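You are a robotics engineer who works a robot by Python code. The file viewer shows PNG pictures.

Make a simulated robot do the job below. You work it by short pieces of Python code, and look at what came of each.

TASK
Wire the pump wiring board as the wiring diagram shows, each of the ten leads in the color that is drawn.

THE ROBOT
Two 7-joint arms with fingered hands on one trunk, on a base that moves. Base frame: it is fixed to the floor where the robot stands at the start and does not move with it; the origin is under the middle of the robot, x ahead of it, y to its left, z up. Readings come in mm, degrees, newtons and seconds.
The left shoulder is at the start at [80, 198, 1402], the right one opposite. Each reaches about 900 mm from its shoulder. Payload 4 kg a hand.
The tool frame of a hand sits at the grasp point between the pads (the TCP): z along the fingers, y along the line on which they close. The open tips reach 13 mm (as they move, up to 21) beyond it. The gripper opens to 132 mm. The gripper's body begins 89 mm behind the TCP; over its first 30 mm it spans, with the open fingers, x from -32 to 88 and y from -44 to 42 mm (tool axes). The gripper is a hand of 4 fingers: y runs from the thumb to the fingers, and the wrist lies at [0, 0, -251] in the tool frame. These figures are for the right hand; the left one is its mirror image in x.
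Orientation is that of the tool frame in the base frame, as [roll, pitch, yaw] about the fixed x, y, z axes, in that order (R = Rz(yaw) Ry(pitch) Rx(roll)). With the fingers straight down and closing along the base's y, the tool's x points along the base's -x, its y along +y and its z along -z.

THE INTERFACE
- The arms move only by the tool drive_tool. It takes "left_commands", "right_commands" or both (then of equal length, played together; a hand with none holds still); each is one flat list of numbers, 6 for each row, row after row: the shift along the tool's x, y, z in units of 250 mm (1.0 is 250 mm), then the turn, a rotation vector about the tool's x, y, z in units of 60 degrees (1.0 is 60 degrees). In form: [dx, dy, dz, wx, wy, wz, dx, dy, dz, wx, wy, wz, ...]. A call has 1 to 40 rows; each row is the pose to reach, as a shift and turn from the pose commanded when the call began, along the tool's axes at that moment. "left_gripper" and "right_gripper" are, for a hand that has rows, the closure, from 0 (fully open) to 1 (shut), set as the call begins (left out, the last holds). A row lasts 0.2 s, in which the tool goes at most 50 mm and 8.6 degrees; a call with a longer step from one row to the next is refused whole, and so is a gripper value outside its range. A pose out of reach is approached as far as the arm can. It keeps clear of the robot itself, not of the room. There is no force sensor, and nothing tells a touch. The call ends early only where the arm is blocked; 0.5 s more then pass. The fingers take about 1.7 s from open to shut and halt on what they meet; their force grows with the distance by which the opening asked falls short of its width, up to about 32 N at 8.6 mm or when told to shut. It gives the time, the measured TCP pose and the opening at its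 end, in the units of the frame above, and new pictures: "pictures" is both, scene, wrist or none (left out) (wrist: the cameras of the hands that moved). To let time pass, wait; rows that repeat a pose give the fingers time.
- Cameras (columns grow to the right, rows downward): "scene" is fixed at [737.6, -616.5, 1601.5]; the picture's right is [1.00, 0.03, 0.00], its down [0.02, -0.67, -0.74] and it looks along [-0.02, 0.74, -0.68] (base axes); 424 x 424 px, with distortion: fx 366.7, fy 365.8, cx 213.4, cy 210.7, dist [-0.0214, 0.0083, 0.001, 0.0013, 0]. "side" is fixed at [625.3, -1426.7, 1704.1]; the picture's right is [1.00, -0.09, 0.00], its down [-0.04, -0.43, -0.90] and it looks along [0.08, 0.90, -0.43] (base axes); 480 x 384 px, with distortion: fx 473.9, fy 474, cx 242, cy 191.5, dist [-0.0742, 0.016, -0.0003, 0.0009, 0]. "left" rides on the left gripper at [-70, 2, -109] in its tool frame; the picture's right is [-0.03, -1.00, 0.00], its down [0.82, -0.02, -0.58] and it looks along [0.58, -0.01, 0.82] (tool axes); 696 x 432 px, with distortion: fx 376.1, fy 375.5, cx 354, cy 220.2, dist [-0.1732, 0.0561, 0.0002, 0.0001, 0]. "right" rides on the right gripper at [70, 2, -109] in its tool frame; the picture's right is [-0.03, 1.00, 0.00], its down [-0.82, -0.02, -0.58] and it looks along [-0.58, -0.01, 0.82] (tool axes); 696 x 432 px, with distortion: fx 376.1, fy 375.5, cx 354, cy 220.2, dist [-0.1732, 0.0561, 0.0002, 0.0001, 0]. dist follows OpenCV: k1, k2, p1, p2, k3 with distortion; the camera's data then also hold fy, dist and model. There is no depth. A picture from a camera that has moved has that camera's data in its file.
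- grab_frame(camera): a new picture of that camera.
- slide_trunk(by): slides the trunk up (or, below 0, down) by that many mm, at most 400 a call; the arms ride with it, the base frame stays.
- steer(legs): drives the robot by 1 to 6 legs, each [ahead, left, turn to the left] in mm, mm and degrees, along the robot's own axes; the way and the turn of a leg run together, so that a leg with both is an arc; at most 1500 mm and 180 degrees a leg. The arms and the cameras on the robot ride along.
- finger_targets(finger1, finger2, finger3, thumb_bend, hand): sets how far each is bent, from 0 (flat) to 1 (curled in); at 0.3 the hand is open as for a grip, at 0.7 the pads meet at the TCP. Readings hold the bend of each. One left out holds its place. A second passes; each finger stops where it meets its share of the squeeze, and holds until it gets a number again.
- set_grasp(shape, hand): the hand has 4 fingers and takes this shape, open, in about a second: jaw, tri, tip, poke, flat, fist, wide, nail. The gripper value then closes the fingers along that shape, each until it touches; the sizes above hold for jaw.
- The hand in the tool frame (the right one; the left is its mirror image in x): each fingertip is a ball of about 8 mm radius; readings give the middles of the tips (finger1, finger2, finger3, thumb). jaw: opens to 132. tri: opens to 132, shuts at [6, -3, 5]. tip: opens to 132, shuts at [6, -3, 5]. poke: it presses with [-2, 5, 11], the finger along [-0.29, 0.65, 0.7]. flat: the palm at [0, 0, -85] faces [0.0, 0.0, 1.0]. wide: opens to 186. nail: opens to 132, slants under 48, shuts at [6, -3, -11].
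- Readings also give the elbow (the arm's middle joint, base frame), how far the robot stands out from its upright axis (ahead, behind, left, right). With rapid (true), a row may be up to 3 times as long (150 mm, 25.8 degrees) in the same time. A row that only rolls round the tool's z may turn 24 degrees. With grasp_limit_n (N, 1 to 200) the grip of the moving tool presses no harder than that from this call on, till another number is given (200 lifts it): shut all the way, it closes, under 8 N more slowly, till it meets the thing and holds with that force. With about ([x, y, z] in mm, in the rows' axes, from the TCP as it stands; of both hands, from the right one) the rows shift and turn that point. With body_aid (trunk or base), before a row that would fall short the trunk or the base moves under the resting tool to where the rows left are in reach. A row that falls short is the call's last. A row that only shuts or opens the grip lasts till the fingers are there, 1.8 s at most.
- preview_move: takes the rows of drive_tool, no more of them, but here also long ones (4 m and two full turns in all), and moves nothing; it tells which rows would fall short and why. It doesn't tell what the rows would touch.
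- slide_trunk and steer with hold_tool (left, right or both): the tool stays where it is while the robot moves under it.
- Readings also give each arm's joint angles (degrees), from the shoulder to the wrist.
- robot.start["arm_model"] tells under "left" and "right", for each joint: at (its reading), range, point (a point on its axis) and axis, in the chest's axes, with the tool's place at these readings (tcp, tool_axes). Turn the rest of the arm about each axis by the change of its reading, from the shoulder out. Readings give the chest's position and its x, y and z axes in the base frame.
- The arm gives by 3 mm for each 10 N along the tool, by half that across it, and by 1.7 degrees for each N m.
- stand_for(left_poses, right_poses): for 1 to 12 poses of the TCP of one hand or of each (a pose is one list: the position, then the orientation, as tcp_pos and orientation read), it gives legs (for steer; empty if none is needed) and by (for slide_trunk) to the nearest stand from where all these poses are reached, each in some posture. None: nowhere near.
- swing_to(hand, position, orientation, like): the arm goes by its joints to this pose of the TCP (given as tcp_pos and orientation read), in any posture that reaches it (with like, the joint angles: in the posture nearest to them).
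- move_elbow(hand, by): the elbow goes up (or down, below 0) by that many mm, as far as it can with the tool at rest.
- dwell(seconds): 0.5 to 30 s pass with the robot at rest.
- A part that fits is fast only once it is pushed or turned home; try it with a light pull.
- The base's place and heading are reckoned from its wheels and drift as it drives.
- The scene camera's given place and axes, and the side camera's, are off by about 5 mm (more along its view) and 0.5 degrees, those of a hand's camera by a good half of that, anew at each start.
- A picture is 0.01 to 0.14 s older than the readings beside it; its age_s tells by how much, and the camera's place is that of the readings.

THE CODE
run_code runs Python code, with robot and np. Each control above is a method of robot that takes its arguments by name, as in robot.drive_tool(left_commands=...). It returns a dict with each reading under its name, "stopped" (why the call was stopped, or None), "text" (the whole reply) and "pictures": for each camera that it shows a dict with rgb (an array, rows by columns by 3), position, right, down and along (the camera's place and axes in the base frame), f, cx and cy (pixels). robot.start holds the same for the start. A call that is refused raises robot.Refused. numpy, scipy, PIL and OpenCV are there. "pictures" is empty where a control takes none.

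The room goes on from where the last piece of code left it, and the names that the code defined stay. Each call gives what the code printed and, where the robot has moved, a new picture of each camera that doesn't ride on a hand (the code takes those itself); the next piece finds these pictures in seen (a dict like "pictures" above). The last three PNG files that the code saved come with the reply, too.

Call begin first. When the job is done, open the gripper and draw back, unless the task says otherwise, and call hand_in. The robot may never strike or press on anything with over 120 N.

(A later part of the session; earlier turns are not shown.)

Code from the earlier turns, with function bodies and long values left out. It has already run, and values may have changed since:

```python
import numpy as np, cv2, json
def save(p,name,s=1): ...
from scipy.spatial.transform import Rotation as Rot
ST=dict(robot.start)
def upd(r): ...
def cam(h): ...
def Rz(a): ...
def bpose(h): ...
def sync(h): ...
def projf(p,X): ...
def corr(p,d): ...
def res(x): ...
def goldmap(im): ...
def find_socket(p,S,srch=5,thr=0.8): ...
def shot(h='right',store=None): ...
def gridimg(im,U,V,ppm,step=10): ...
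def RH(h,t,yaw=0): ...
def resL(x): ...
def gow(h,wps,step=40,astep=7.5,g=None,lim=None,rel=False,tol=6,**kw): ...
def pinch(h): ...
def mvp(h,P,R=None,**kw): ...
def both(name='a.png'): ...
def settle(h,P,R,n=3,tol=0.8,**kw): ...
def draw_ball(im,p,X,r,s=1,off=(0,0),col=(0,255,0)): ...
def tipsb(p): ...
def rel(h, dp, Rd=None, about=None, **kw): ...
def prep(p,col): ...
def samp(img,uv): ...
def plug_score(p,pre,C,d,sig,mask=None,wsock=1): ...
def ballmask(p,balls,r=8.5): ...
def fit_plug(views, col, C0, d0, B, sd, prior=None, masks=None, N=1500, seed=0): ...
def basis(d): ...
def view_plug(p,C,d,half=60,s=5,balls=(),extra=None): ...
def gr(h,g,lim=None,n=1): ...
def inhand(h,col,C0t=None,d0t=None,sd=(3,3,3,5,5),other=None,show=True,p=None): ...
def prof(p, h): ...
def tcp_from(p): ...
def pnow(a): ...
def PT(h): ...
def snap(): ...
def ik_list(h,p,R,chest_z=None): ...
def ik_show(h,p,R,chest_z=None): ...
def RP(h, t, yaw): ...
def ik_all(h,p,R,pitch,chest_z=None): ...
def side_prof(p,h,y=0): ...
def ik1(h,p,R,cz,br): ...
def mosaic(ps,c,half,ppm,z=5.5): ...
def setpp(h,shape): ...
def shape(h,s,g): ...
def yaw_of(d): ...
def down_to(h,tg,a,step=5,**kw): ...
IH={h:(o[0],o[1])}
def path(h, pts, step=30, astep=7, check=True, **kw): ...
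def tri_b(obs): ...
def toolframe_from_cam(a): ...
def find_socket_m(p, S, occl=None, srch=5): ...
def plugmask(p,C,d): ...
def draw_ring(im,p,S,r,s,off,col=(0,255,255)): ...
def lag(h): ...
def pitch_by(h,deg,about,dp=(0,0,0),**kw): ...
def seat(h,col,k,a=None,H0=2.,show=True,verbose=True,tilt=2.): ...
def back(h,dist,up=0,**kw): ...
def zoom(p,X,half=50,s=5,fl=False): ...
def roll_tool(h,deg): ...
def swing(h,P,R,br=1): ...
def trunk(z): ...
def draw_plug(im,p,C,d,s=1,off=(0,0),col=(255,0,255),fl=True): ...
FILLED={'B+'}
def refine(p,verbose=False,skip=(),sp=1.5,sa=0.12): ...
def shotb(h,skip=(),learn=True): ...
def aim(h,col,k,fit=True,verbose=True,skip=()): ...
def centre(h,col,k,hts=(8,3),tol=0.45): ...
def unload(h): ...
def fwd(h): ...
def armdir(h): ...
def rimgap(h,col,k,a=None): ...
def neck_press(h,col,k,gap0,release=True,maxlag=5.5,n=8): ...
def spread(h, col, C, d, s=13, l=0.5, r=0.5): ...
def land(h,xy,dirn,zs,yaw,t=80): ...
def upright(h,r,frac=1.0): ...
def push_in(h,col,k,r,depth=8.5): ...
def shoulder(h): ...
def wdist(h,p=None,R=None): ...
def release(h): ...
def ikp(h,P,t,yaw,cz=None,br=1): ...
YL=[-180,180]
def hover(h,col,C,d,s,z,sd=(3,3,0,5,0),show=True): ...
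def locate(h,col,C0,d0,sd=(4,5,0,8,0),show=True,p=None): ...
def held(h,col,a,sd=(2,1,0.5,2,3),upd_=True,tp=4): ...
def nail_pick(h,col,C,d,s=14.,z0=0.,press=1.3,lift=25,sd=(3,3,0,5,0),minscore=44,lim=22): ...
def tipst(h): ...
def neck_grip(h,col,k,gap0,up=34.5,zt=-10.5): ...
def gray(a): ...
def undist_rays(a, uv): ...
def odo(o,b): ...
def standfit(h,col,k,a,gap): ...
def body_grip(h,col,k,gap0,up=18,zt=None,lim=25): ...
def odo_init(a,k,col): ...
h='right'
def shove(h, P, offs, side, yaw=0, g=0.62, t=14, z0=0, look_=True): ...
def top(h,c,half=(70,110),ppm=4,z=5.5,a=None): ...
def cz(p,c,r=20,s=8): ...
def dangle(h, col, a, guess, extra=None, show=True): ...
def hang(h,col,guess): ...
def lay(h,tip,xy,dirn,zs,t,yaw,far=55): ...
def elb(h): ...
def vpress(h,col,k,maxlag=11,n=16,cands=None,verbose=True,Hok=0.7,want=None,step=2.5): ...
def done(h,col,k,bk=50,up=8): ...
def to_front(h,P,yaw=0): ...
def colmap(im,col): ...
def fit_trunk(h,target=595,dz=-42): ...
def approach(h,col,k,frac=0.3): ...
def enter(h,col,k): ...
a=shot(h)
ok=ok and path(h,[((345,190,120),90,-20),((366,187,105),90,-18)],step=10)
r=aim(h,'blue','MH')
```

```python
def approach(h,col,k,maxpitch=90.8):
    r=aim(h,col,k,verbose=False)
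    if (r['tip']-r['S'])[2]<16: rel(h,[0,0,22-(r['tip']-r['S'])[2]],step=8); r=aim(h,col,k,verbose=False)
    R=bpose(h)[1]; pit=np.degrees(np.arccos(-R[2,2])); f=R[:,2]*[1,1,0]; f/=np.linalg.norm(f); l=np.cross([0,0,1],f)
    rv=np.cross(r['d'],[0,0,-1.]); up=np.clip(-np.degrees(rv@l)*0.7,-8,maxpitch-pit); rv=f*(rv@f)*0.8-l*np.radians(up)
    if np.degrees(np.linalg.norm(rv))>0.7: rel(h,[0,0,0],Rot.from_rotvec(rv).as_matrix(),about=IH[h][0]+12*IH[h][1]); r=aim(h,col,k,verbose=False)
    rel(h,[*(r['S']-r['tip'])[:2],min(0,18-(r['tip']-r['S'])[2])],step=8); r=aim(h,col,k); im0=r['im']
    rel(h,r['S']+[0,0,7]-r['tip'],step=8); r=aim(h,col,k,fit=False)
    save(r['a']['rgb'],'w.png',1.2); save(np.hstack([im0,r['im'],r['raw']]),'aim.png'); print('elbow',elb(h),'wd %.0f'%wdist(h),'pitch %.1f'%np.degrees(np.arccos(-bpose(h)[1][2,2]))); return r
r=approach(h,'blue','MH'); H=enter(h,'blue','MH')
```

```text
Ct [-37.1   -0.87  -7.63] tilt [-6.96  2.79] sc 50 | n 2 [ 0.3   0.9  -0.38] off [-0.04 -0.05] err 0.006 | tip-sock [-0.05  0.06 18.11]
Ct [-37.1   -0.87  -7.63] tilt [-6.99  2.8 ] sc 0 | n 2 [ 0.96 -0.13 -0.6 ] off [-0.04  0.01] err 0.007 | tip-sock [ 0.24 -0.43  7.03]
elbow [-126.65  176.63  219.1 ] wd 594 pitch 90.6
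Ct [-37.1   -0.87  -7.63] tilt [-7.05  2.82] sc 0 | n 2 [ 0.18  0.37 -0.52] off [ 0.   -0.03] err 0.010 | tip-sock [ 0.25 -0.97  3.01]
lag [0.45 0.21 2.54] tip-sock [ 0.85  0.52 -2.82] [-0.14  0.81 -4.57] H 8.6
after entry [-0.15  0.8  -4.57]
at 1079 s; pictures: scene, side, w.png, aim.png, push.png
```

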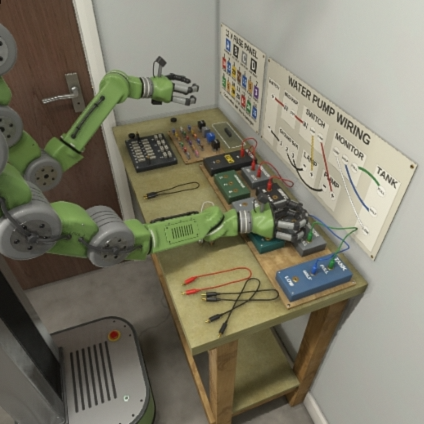

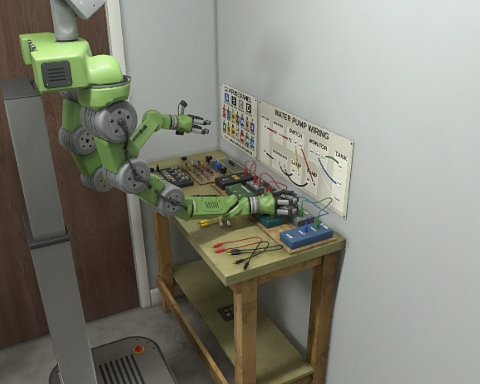

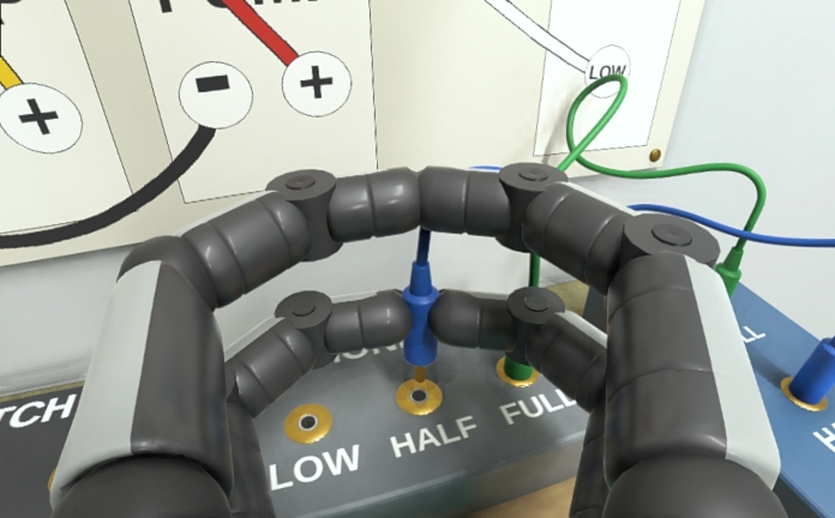

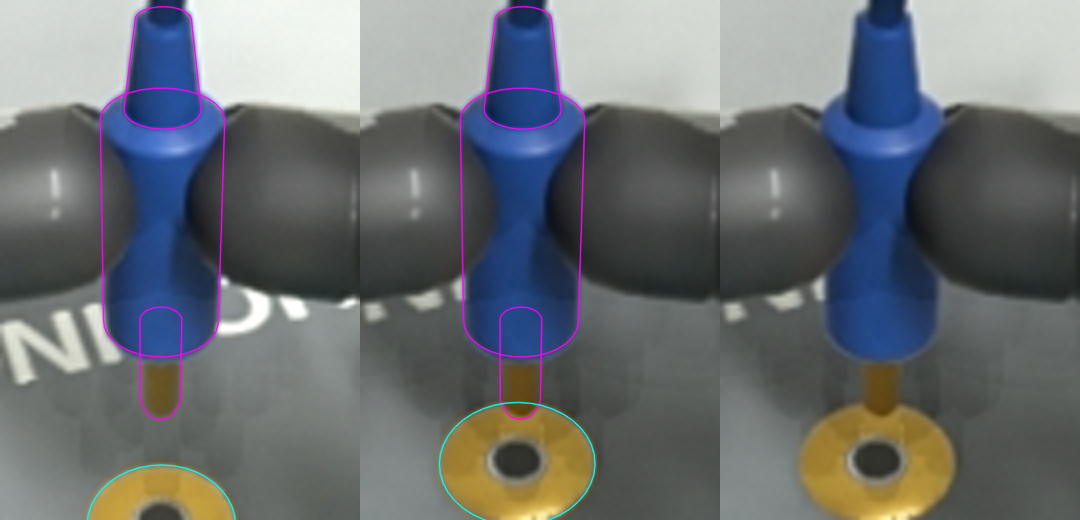

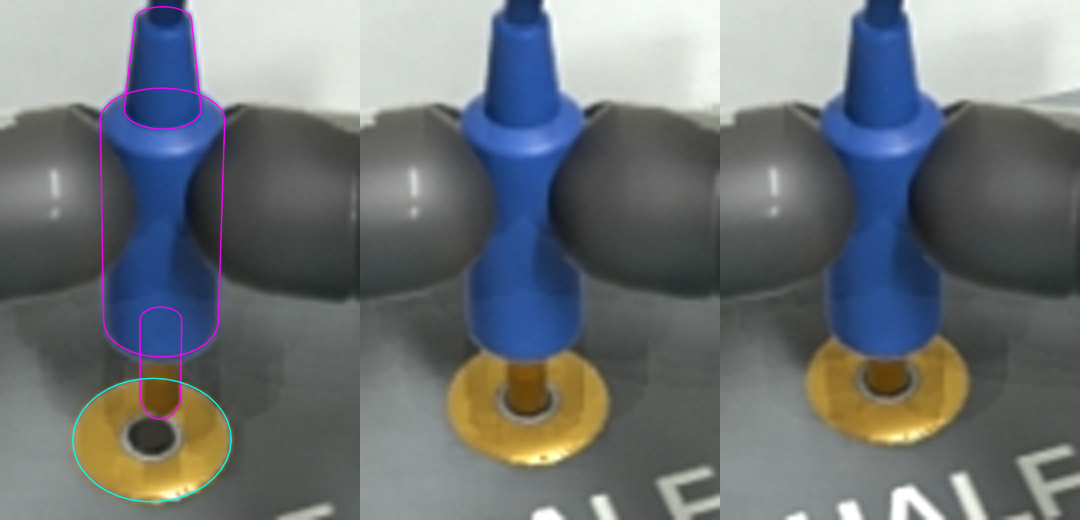

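```python
H=vpress(h,'blue','MH',Hok=0.9)
```

```text
stand gap 9.1 lean [0.73 0.13] sc 51 H0 8.6
down/load: 2.4/0.1(0.1,-0.1)H6.8 3.4/1.6(-1.0,0.7)H5.4 4.1/3.4(-1.2,1.0)H4.9 5.4/4.6(-0.6,0.4)H4.5 9.6/2.9(-0.7,0.1)H0.6 9.7/5.3(-0.6,0.0)H0.6 (23, 31)
at 1085 s; pictures: scene, side, w.png, press.png
```

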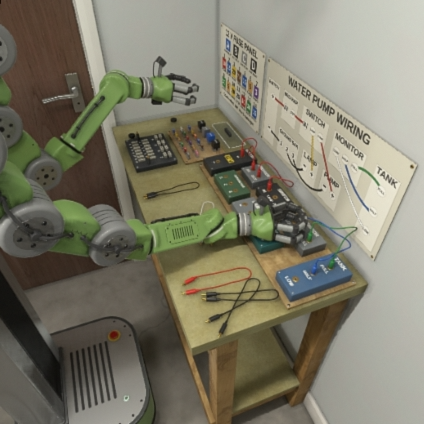

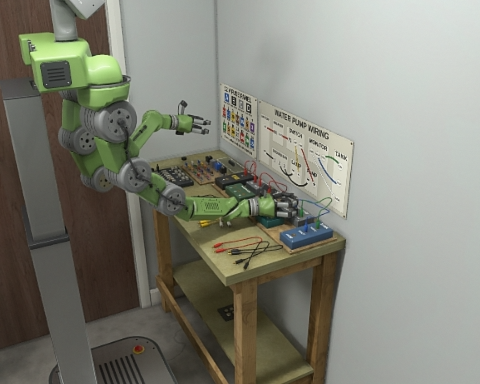

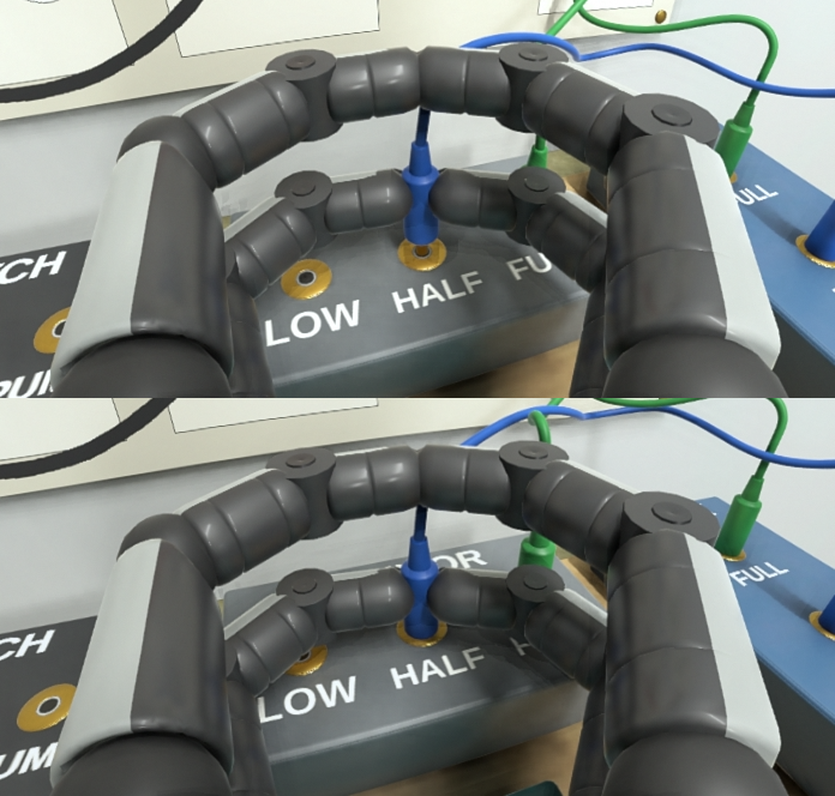

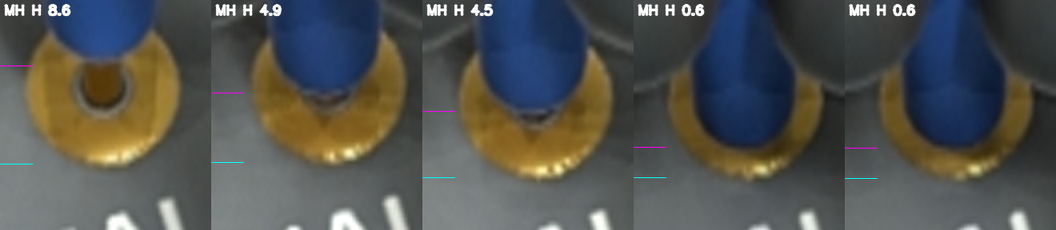

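```python
def done(h,col,k,bk=45,up=8,g=0.85):
    gr(h,g,lim=200); upd(robot.dwell(seconds=0.5)); H1,i1=rimgap(h,col,k); back(h,bk,up,step=8); a=shotb(h,skip=(k,)); H2,i2=rimgap(h,col,k,a)
    print(k,'after release H %.1f, from afar %.1f'%(H1,H2)); FILLED.add(k); save(np.hstack([i1,i2]),'g.png',0.8); return a
a=done(h,'blue','MH')
for y in (50,60,70,80): print(y,ikp(h,(121,291,10),0,y,cz=1390),'|',ikp(h,(121,291,70),0,y,cz=1390))
to_front(h,(150,330,110)); gr(h,0.3); upd(robot.dwell(seconds=0.8)); a=top(h,(140,340),(90,130),5)
```

```text
MH after release H 0.6, from afar 0.7
50 pit -10..10 j5 151..136 j6 95..124 j7 -145..-159 | pit -5..20 j5 148..124 j6 102..141 j7 -148..-171
60 pit -10..10 j5 151..136 j6 95..124 j7 -155..-169 | pit -5..20 j5 148..124 j6 102..141 j7 -158..178
70 pit -10..10 j5 151..136 j6 95..124 j7 -164..-179 | pit -5..20 j5 148..124 j6 102..141 j7 -167..168
80 pit -10..10 j5 151..136 j6 95..124 j7 -174..170 | pit -5..20 j5 148..124 j6 102..141 j7 -177..158
True [-27.1, -8.9, 78.4, 28.7, 140.5, 111.2, -99.6] 1383.8
at 1097 s; pictures: scene, side, g.png, top.png
```

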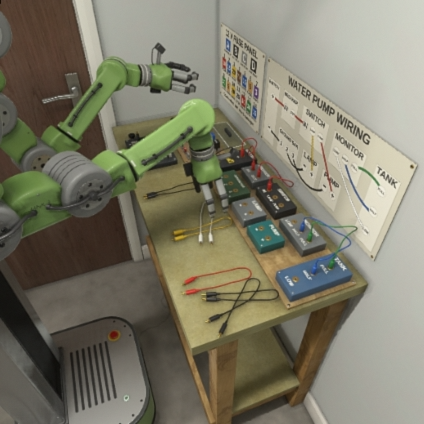

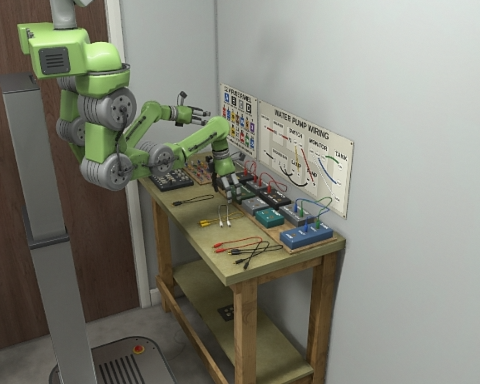

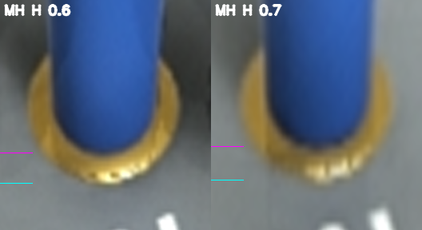

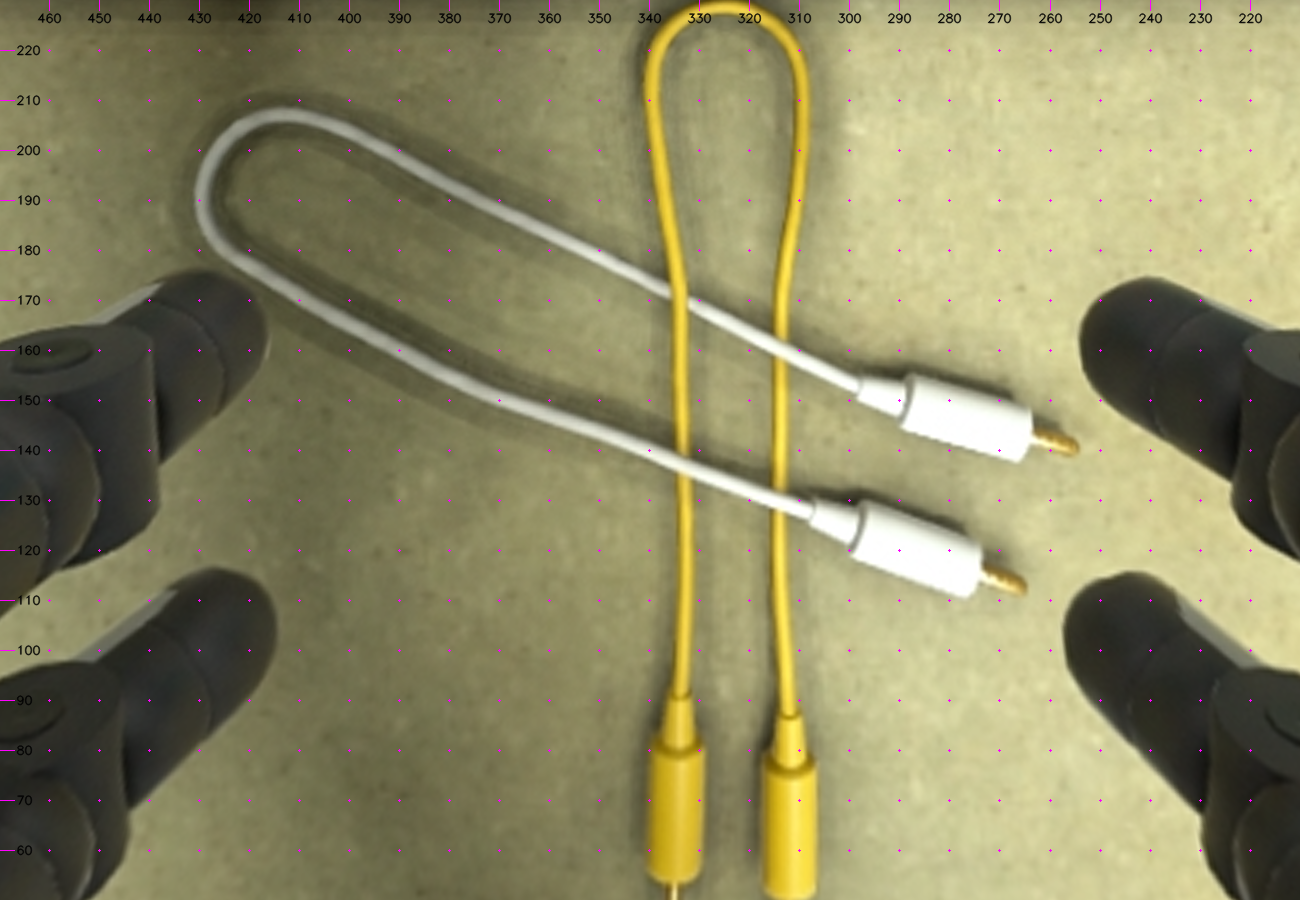

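```python
def drag(h,C,d,s,pts,yaw=None,z0=0,g=0.8,lim=6,t=14):
    C=np.array([C[0],C[1],z0+5.5]); d=np.array([d[0],d[1],0.]); d/=np.linalg.norm(d); yaw=yaw_of(d) if yaw is None else yaw
    shape(h,'jaw',g); P=C-s*d; P[2]=z0+9.3
    if not mvp(h,P+[0,0,30],RP(h,t,yaw)): return
    a=shot(h); down_to(h,P,a); gr(h,1.0,lim=lim); upd(robot.dwell(seconds=0.6)); b=shot(h); z=pinch(h)[2]
    ok=path(h,[((q[0],q[1],z+2.5),t,q[2]) for q in pts],step=8,astep=4); c=shot(h)
    gr(h,0.8,lim=200); upd(robot.dwell(seconds=0.5)); rel(h,[0,0,50],step=12); e=shot(h)
    save(np.vstack([np.hstack([a['rgb'],b['rgb']]),np.hstack([c['rgb'],e['rgb']])]),'drag.png'); return e
a=shove(h,(135,281),[(27,-8)],'R',yaw=55,g=0.62); top(h,(130,280),a=a,ppm=5);
```

```text
at 1106 s; pictures: scene, side, shove.png, top.png
```

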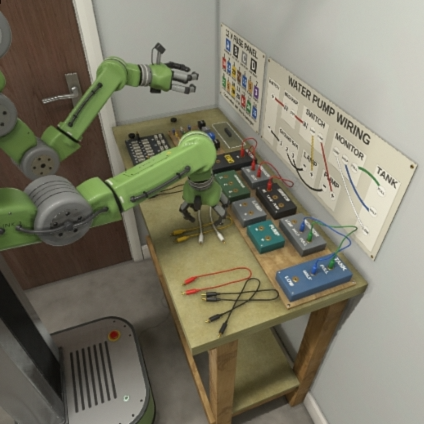

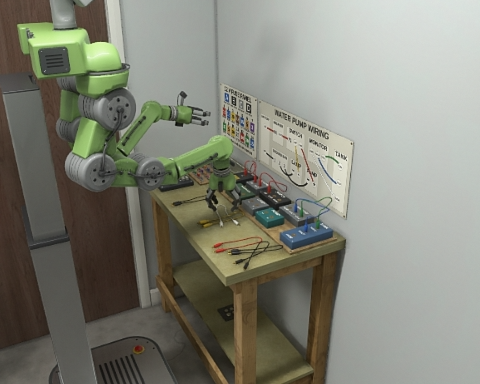

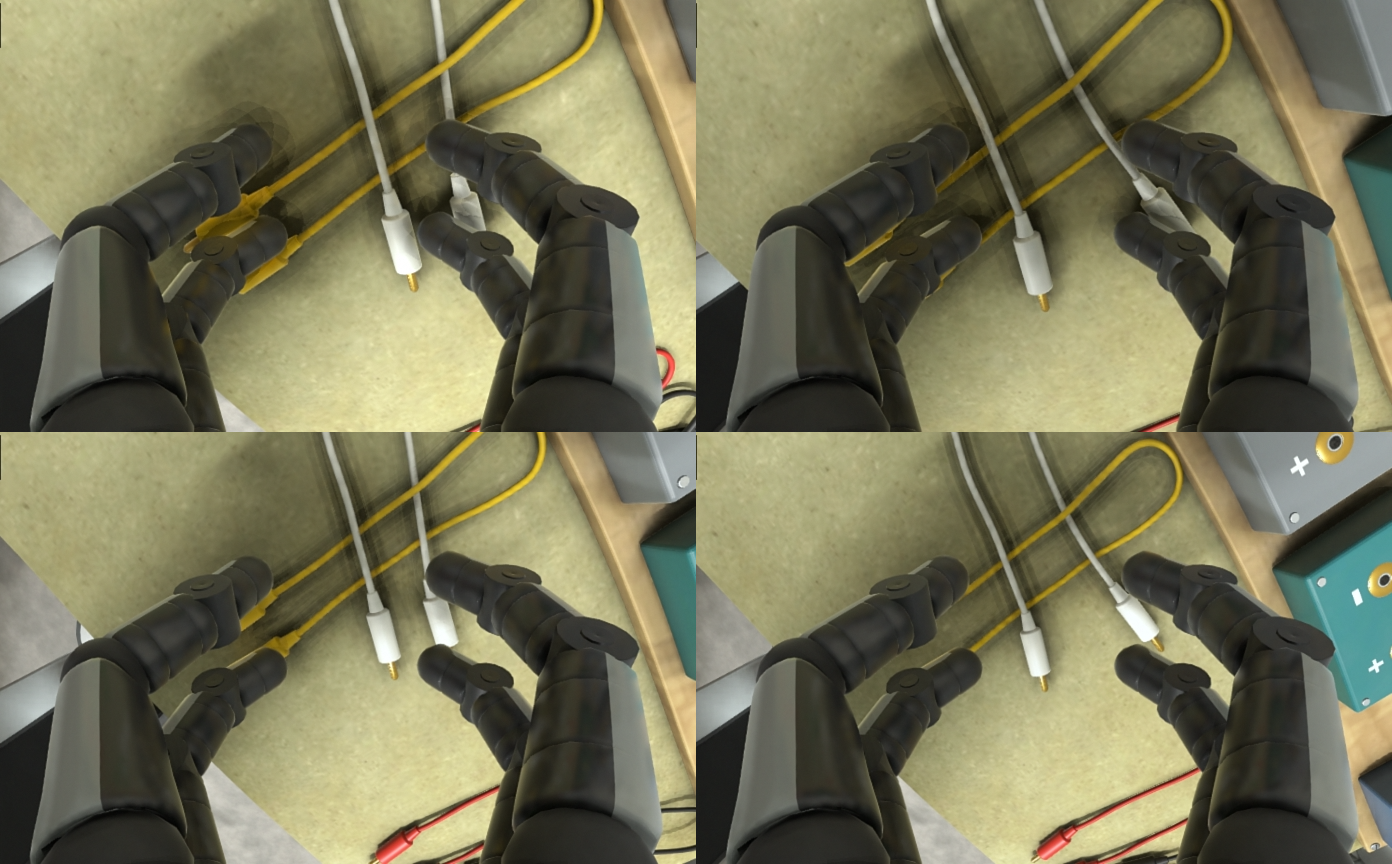

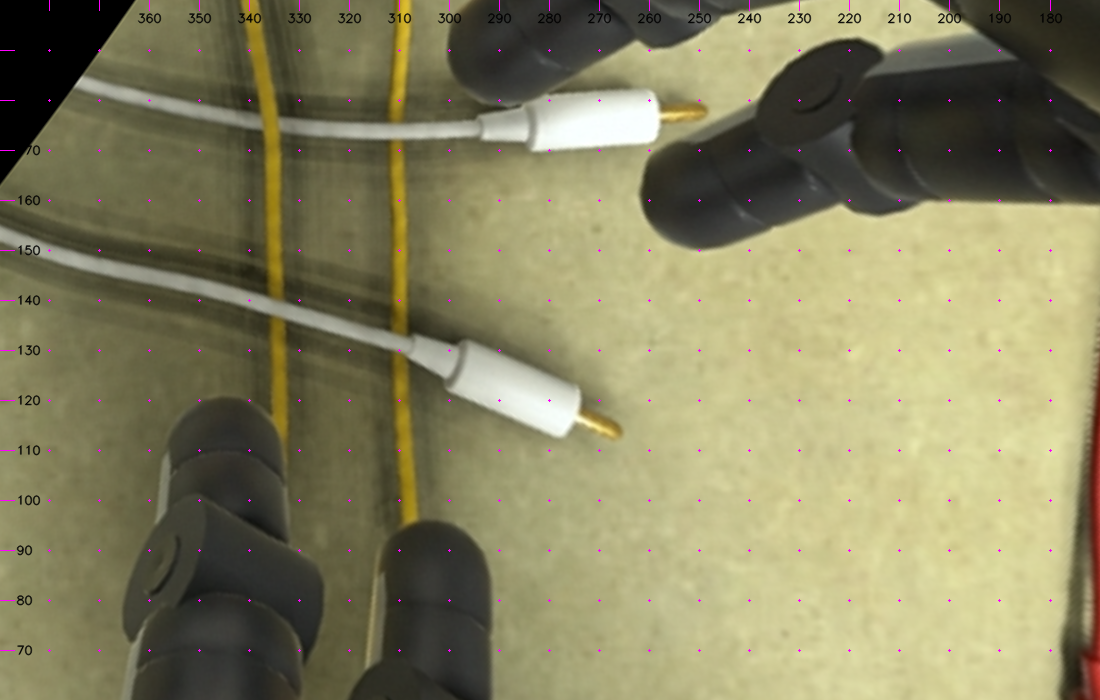

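```python
a=drag(h,(117.5,275.5),(-0.43,-0.9),12,[(103,255,52),(84,228,42)],yaw=60); top(h,(110,250),a=a,ppm=5);
```

```text
at 1118 s; pictures: scene, side, drag.png, top.png
```

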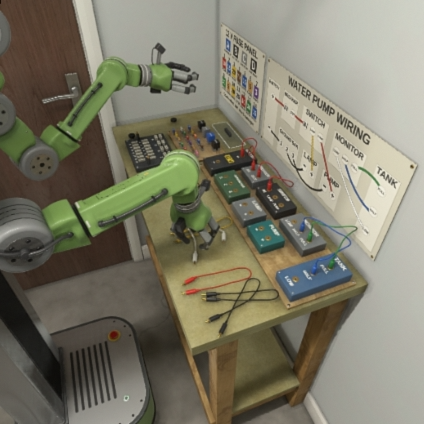

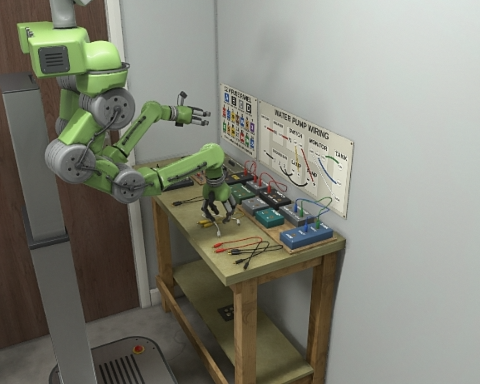

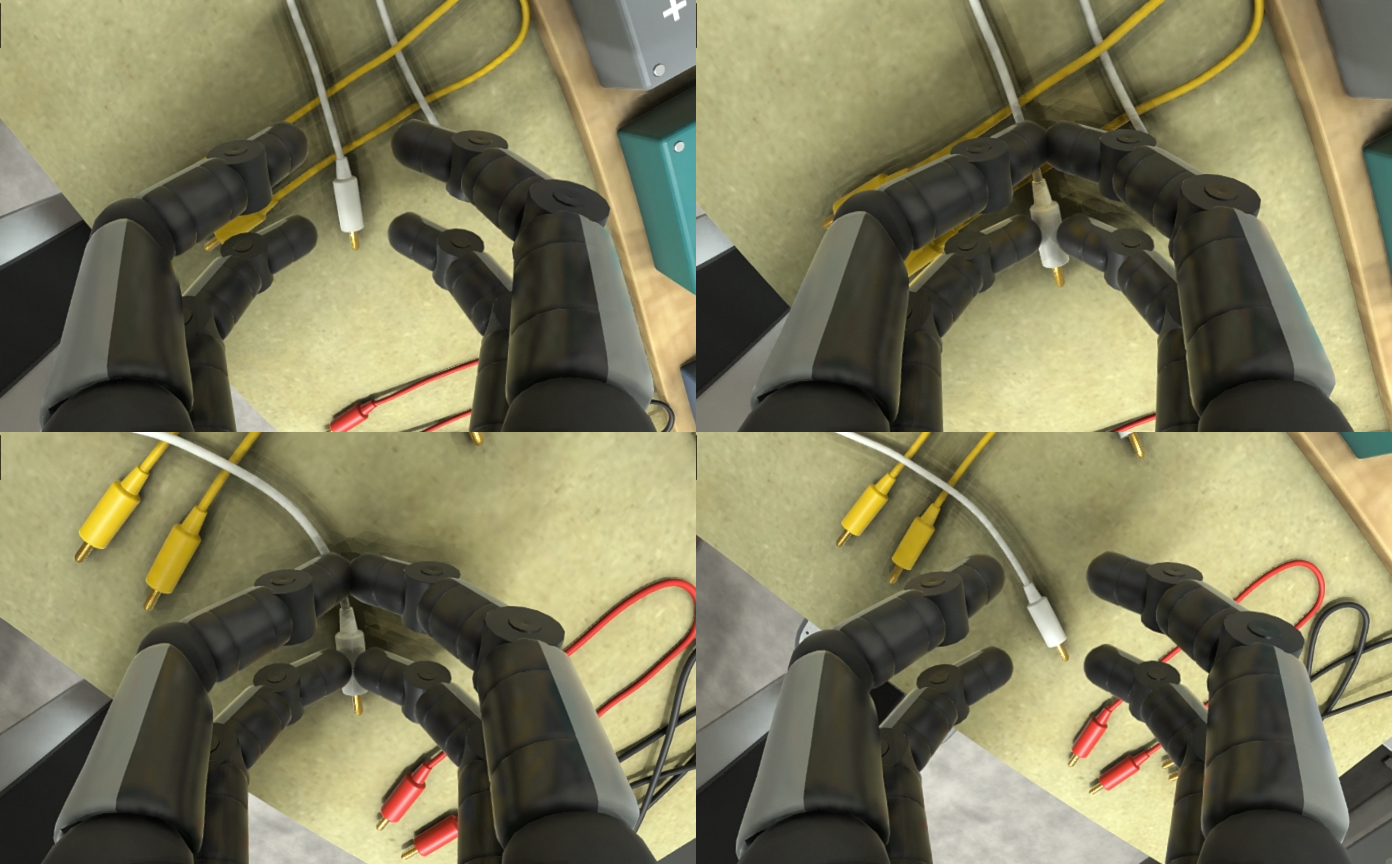

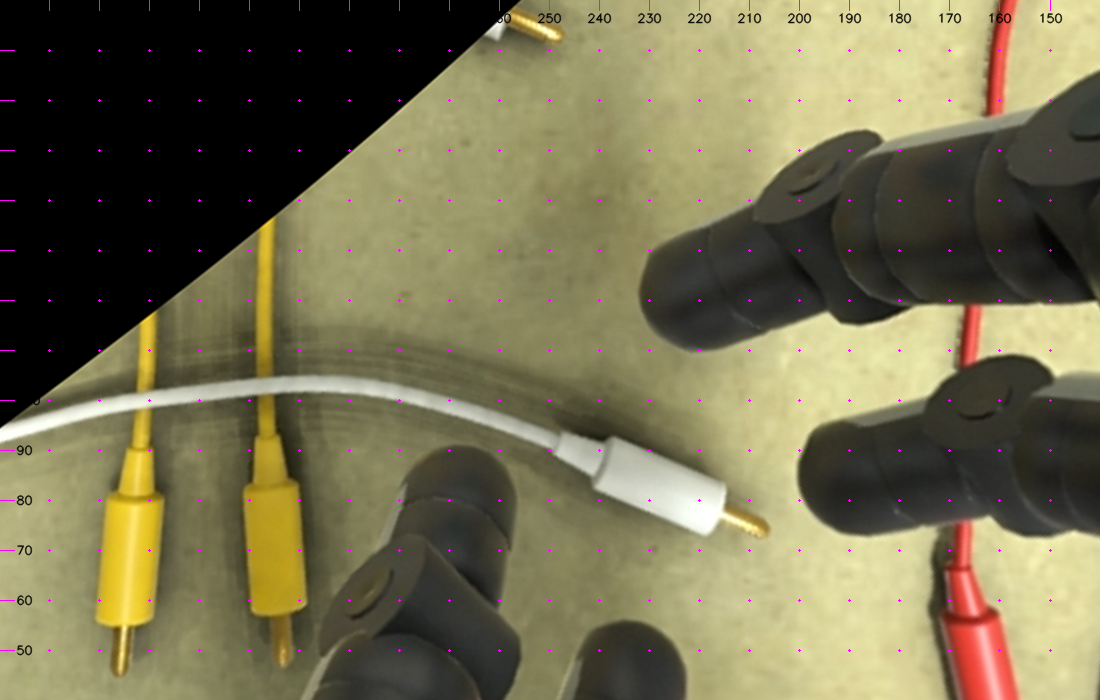

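```python
print(ikp(h,(85,232,10),0,52),ikp(h,(85,232,40),0,52)); YL[:]=[-180,52]
shape(h,'nail',0.85); upd(robot.dwell(seconds=0.5))
C,d,a=hover(h,'white',(78.5,217,5.5),(-0.43,-0.9,0),16,26); print(ST['right_joint angles'])
save(np.hstack([a['rgb'],np.repeat((colmap(a['rgb'],'white')*255).astype(np.uint8)[...,None],3,2)]),'w.png')
```

```text
pit -10..15 j5 151..131 j6 95..132 j7 -153..-173 pit 0..20 j5 144..124 j6 109..142 j7 -159..-179
plug [ 78.73 216.88   5.5 ] yaw 67 score 49.7
[-18.2, -26.7, 77.5, 37.8, 145.8, 107.3, -158.6]
at 1123 s; pictures: scene, side, loc.png, w.png
```

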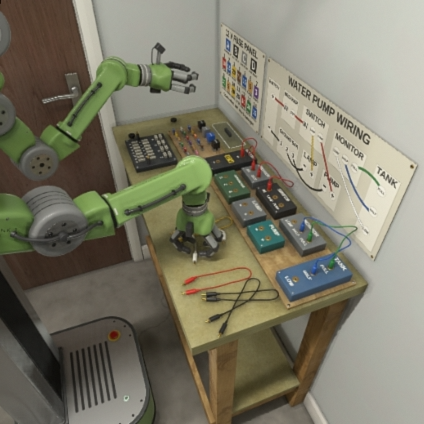

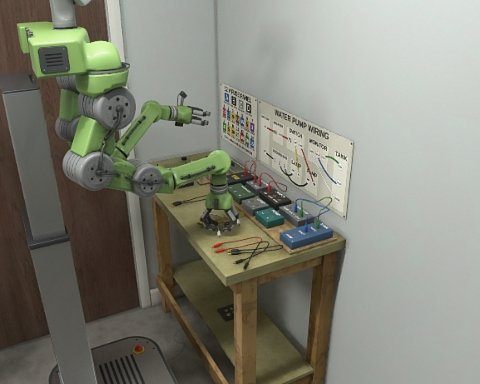

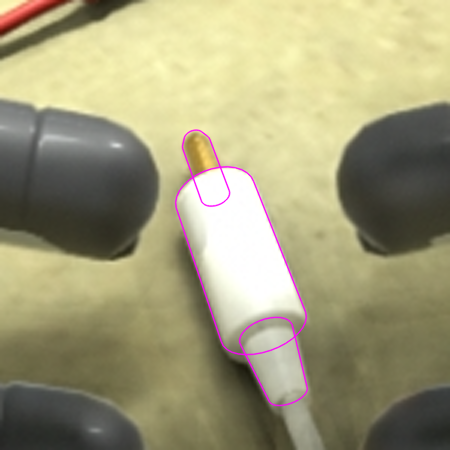

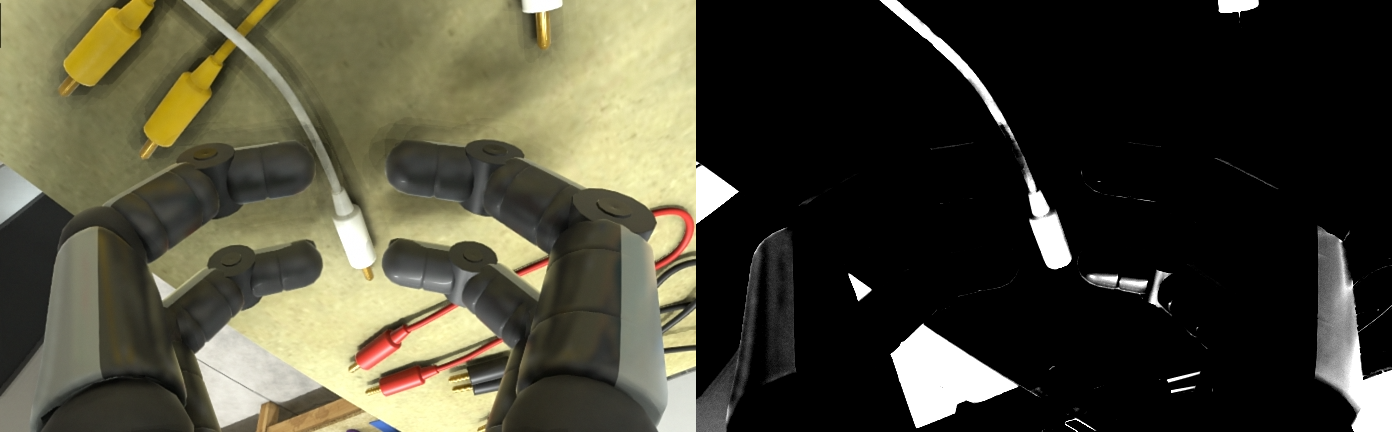

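```python
YL[:]=[-180,62]
nail_pick(h,'white',C,d,s=16); YL[:]=[-180,180]
a=shot(h); save(a['rgb'],'w.png',1.2); print(ST['right_joint angles'])
```

```text
plug [ 78.14 216.96   5.5 ] yaw 67 score 49.9
down [ 86.23 234.31   8.93] target [ 84.3  231.72   8.5 ]
[0.76, 0.74, 0.74, 0.62] [[18.2, 5.2, -10.1], [-18.6, 9.4, -10.8], [-17.8, -9.9, -11.3], [19.0, -6.9, -10.1]] 0.0
held [-36.04   0.04  -5.6 ] [ 0.53 -2.12] score 42
[-18.8, -27.9, 80.2, 37.5, 144.9, 108.9, -169.2]
at 1130 s; pictures: scene, side, loc.png, w.png
```

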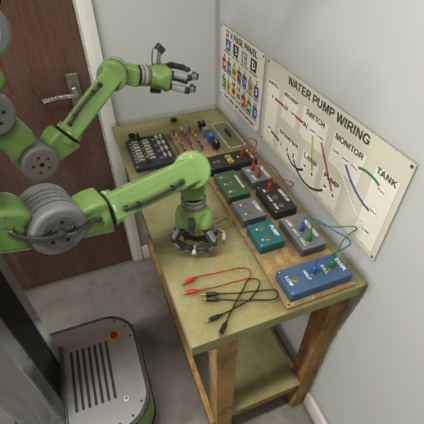

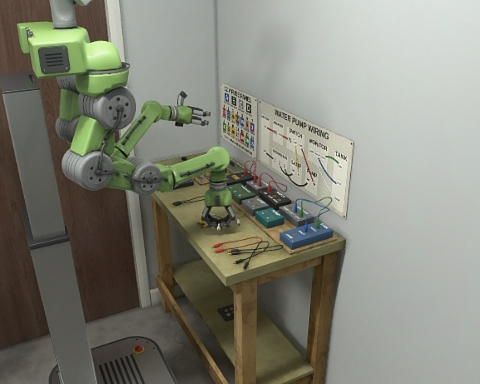

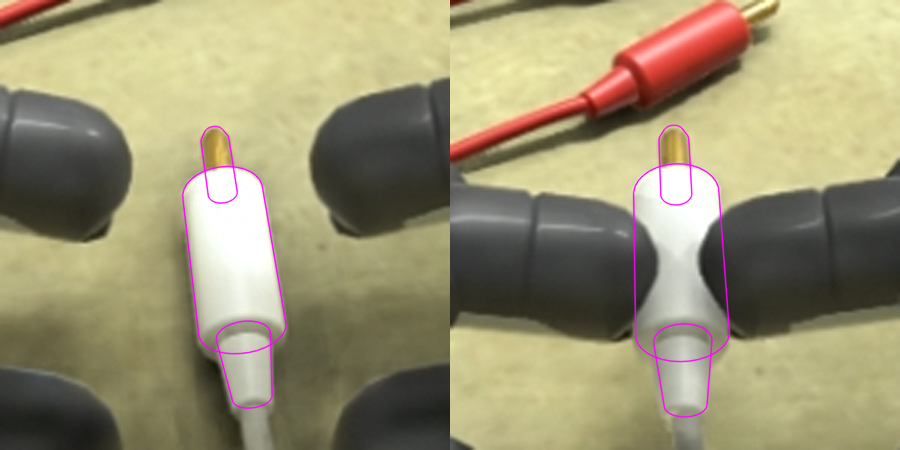

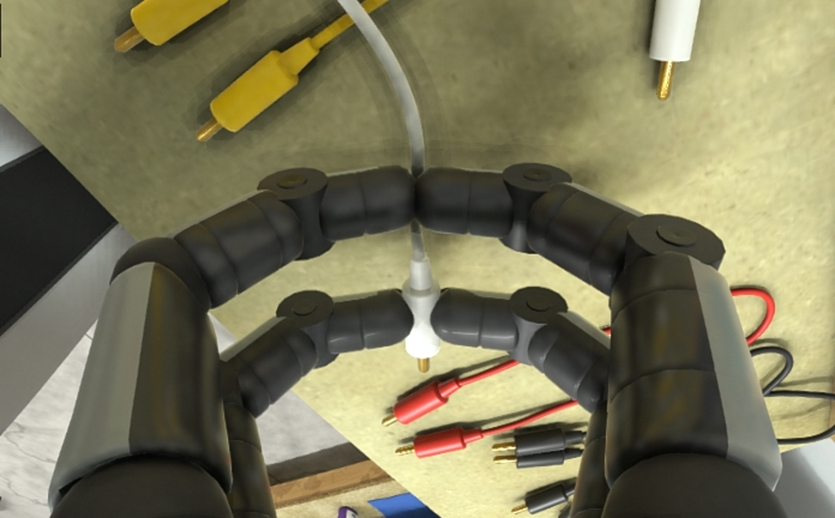

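```python
ok=path(h,[((100,290,100),5,40),((130,400,150),20,15),((140,480,190),35,5)],step=15); a=shot(h); s1=cam('scene')
ok=ok and path(h,[((140,490,270),55,-5)],step=8); b=shot(h); s2=cam('scene')
ok=ok and path(h,[((140,460,350),78,-15)],step=8); upd(robot.dwell(seconds=1)); c=shot(h); print(ok,ST['right_joint angles'])
save(np.hstack([cz(s1,(200,210),70,4),cz(s2,(200,210),70,4)]),'z.png'); save(c['rgb'],'w.png',1.3)
```

```text
True [-65.0, -9.5, 70.4, 54.0, 73.2, 103.0, -59.0]
at 1142 s; pictures: scene, side, z.png, w.png
```

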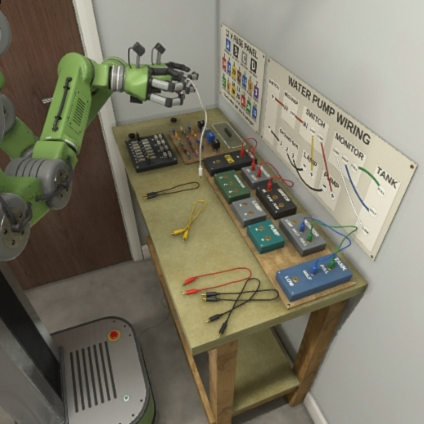

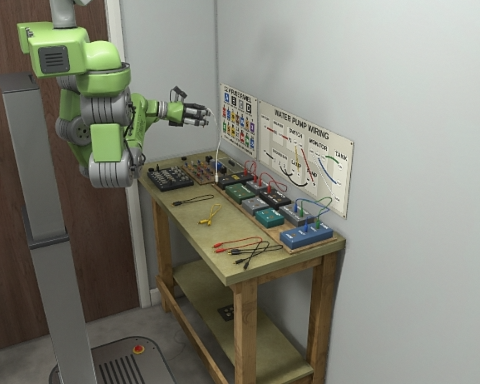

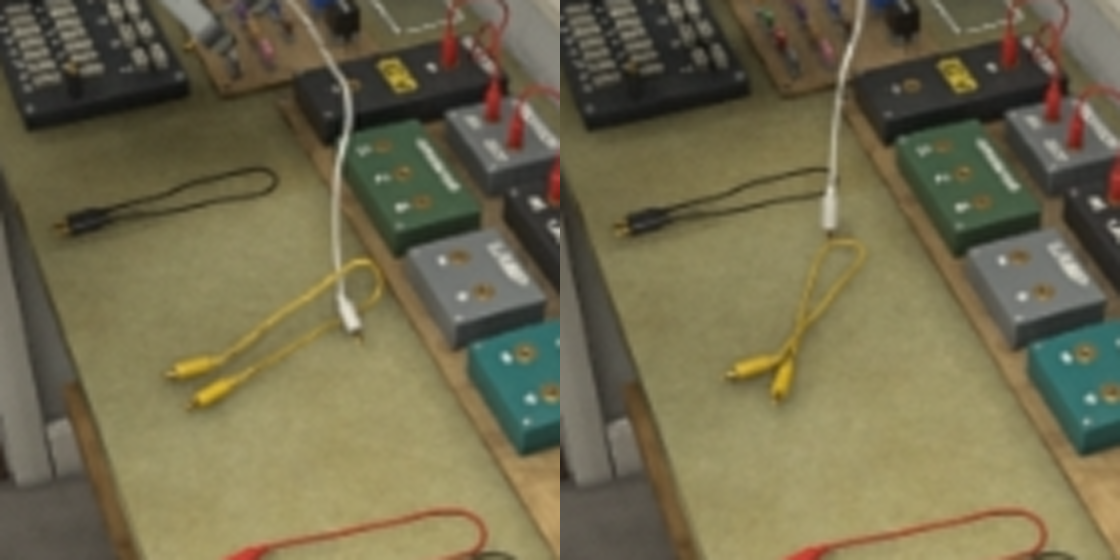

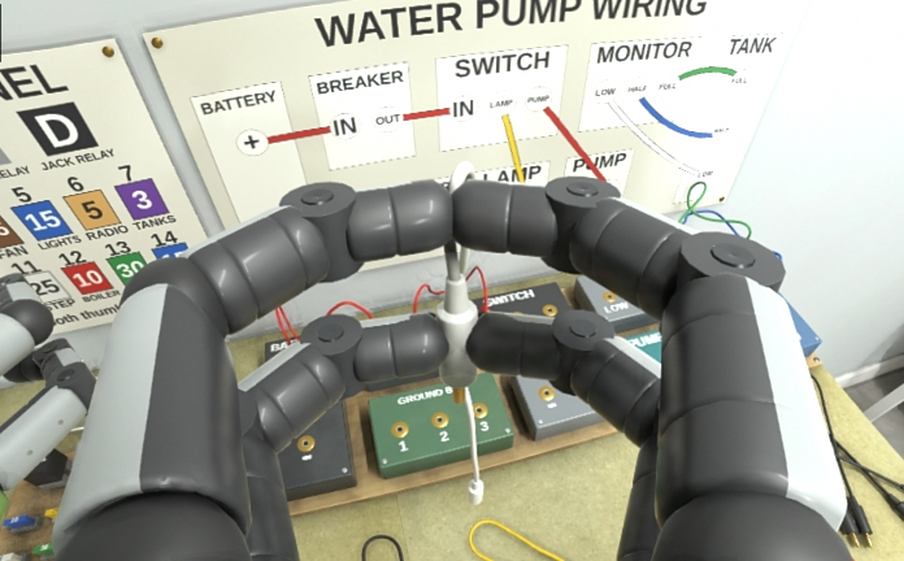

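```python
ok=path(h,[((190,330,355),80,-20),((228,245,335),80,-25)],step=20); upd(robot.dwell(seconds=3)); a=shot(h); C,d,s,Ct,dt=held(h,'white',a); print(ok,Ct,np.degrees(dt[1:]),s,pinch(h))
X=hang(h,'white',pinch(h)+Rz(-25)@[40,-10,-228]); save(a['rgb'],'w.png',1.3)
```

```text
True [-34.7    0.24  -6.27] [-0.1  -4.62] 44.22761064456352 [226.05 245.17 333.26]
hang [254.93 223.04 108.77] [ 3.86 10.92 10.38]
at 1152 s; pictures: scene, side, z.png, w.png
```

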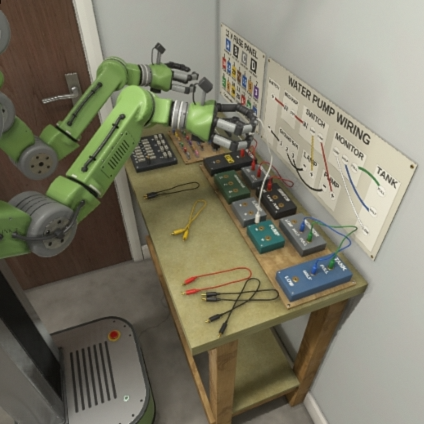

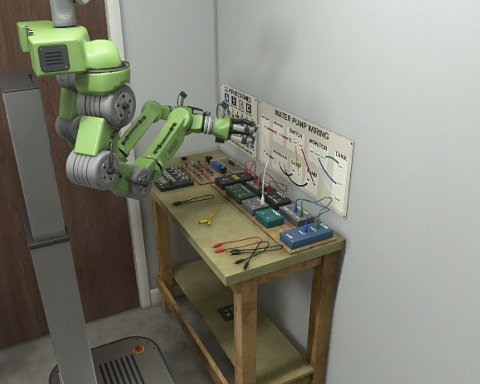

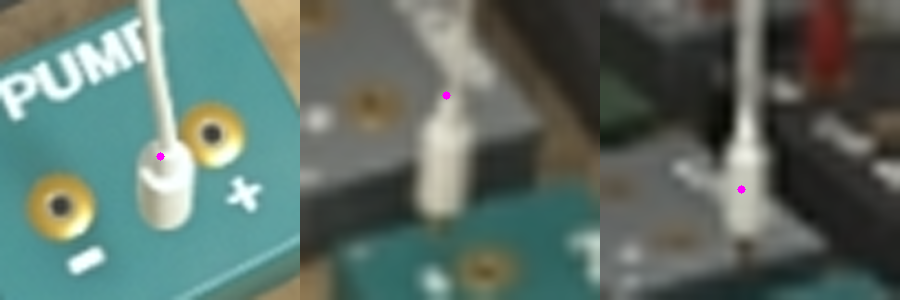

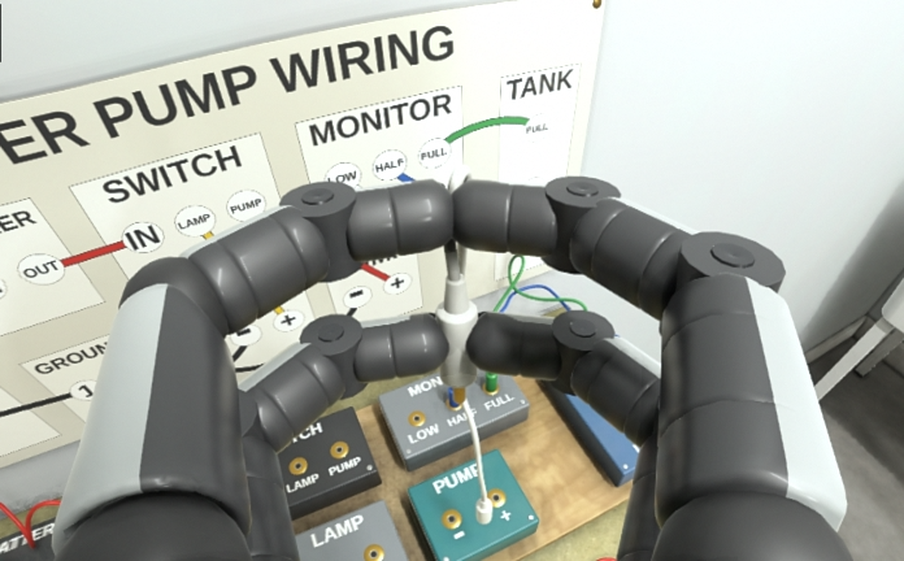

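```python
lay(h,np.array([251,221,76.]),(265,243),(0.45,-0.89),39.8,80,-25); print(pinch(h))
print(ikp(h,(275,51,57),90,-12),ikp(h,(275,51,57),90,-12,cz=1420))
ok=path(h,[((235,150,170),85,-25),((245,85,125),90,-20)],step=10); a=shot(h)
ok=ok and path(h,[((265,53,100),90,-12)],step=8); fit_trunk(h); b=shot(h); print(ok)
save(np.hstack([a['rgb'],b['rgb']]),'w.png')
```

```text
[264.9  217.26 234.38]
pit -35..-20 j5 0..12 j6 41..24 j7 70..66 pit -40..-25 j5 -2..7 j6 47..29 j7 70..68
chest 1417.0 wd 540 [4.2, -9.8, 12.1, 72.0, 19.8, 20.2, 60.8] [-253.92  128.64  232.2 ]
True
at 1172 s; pictures: scene, side, land.png, w.png
```

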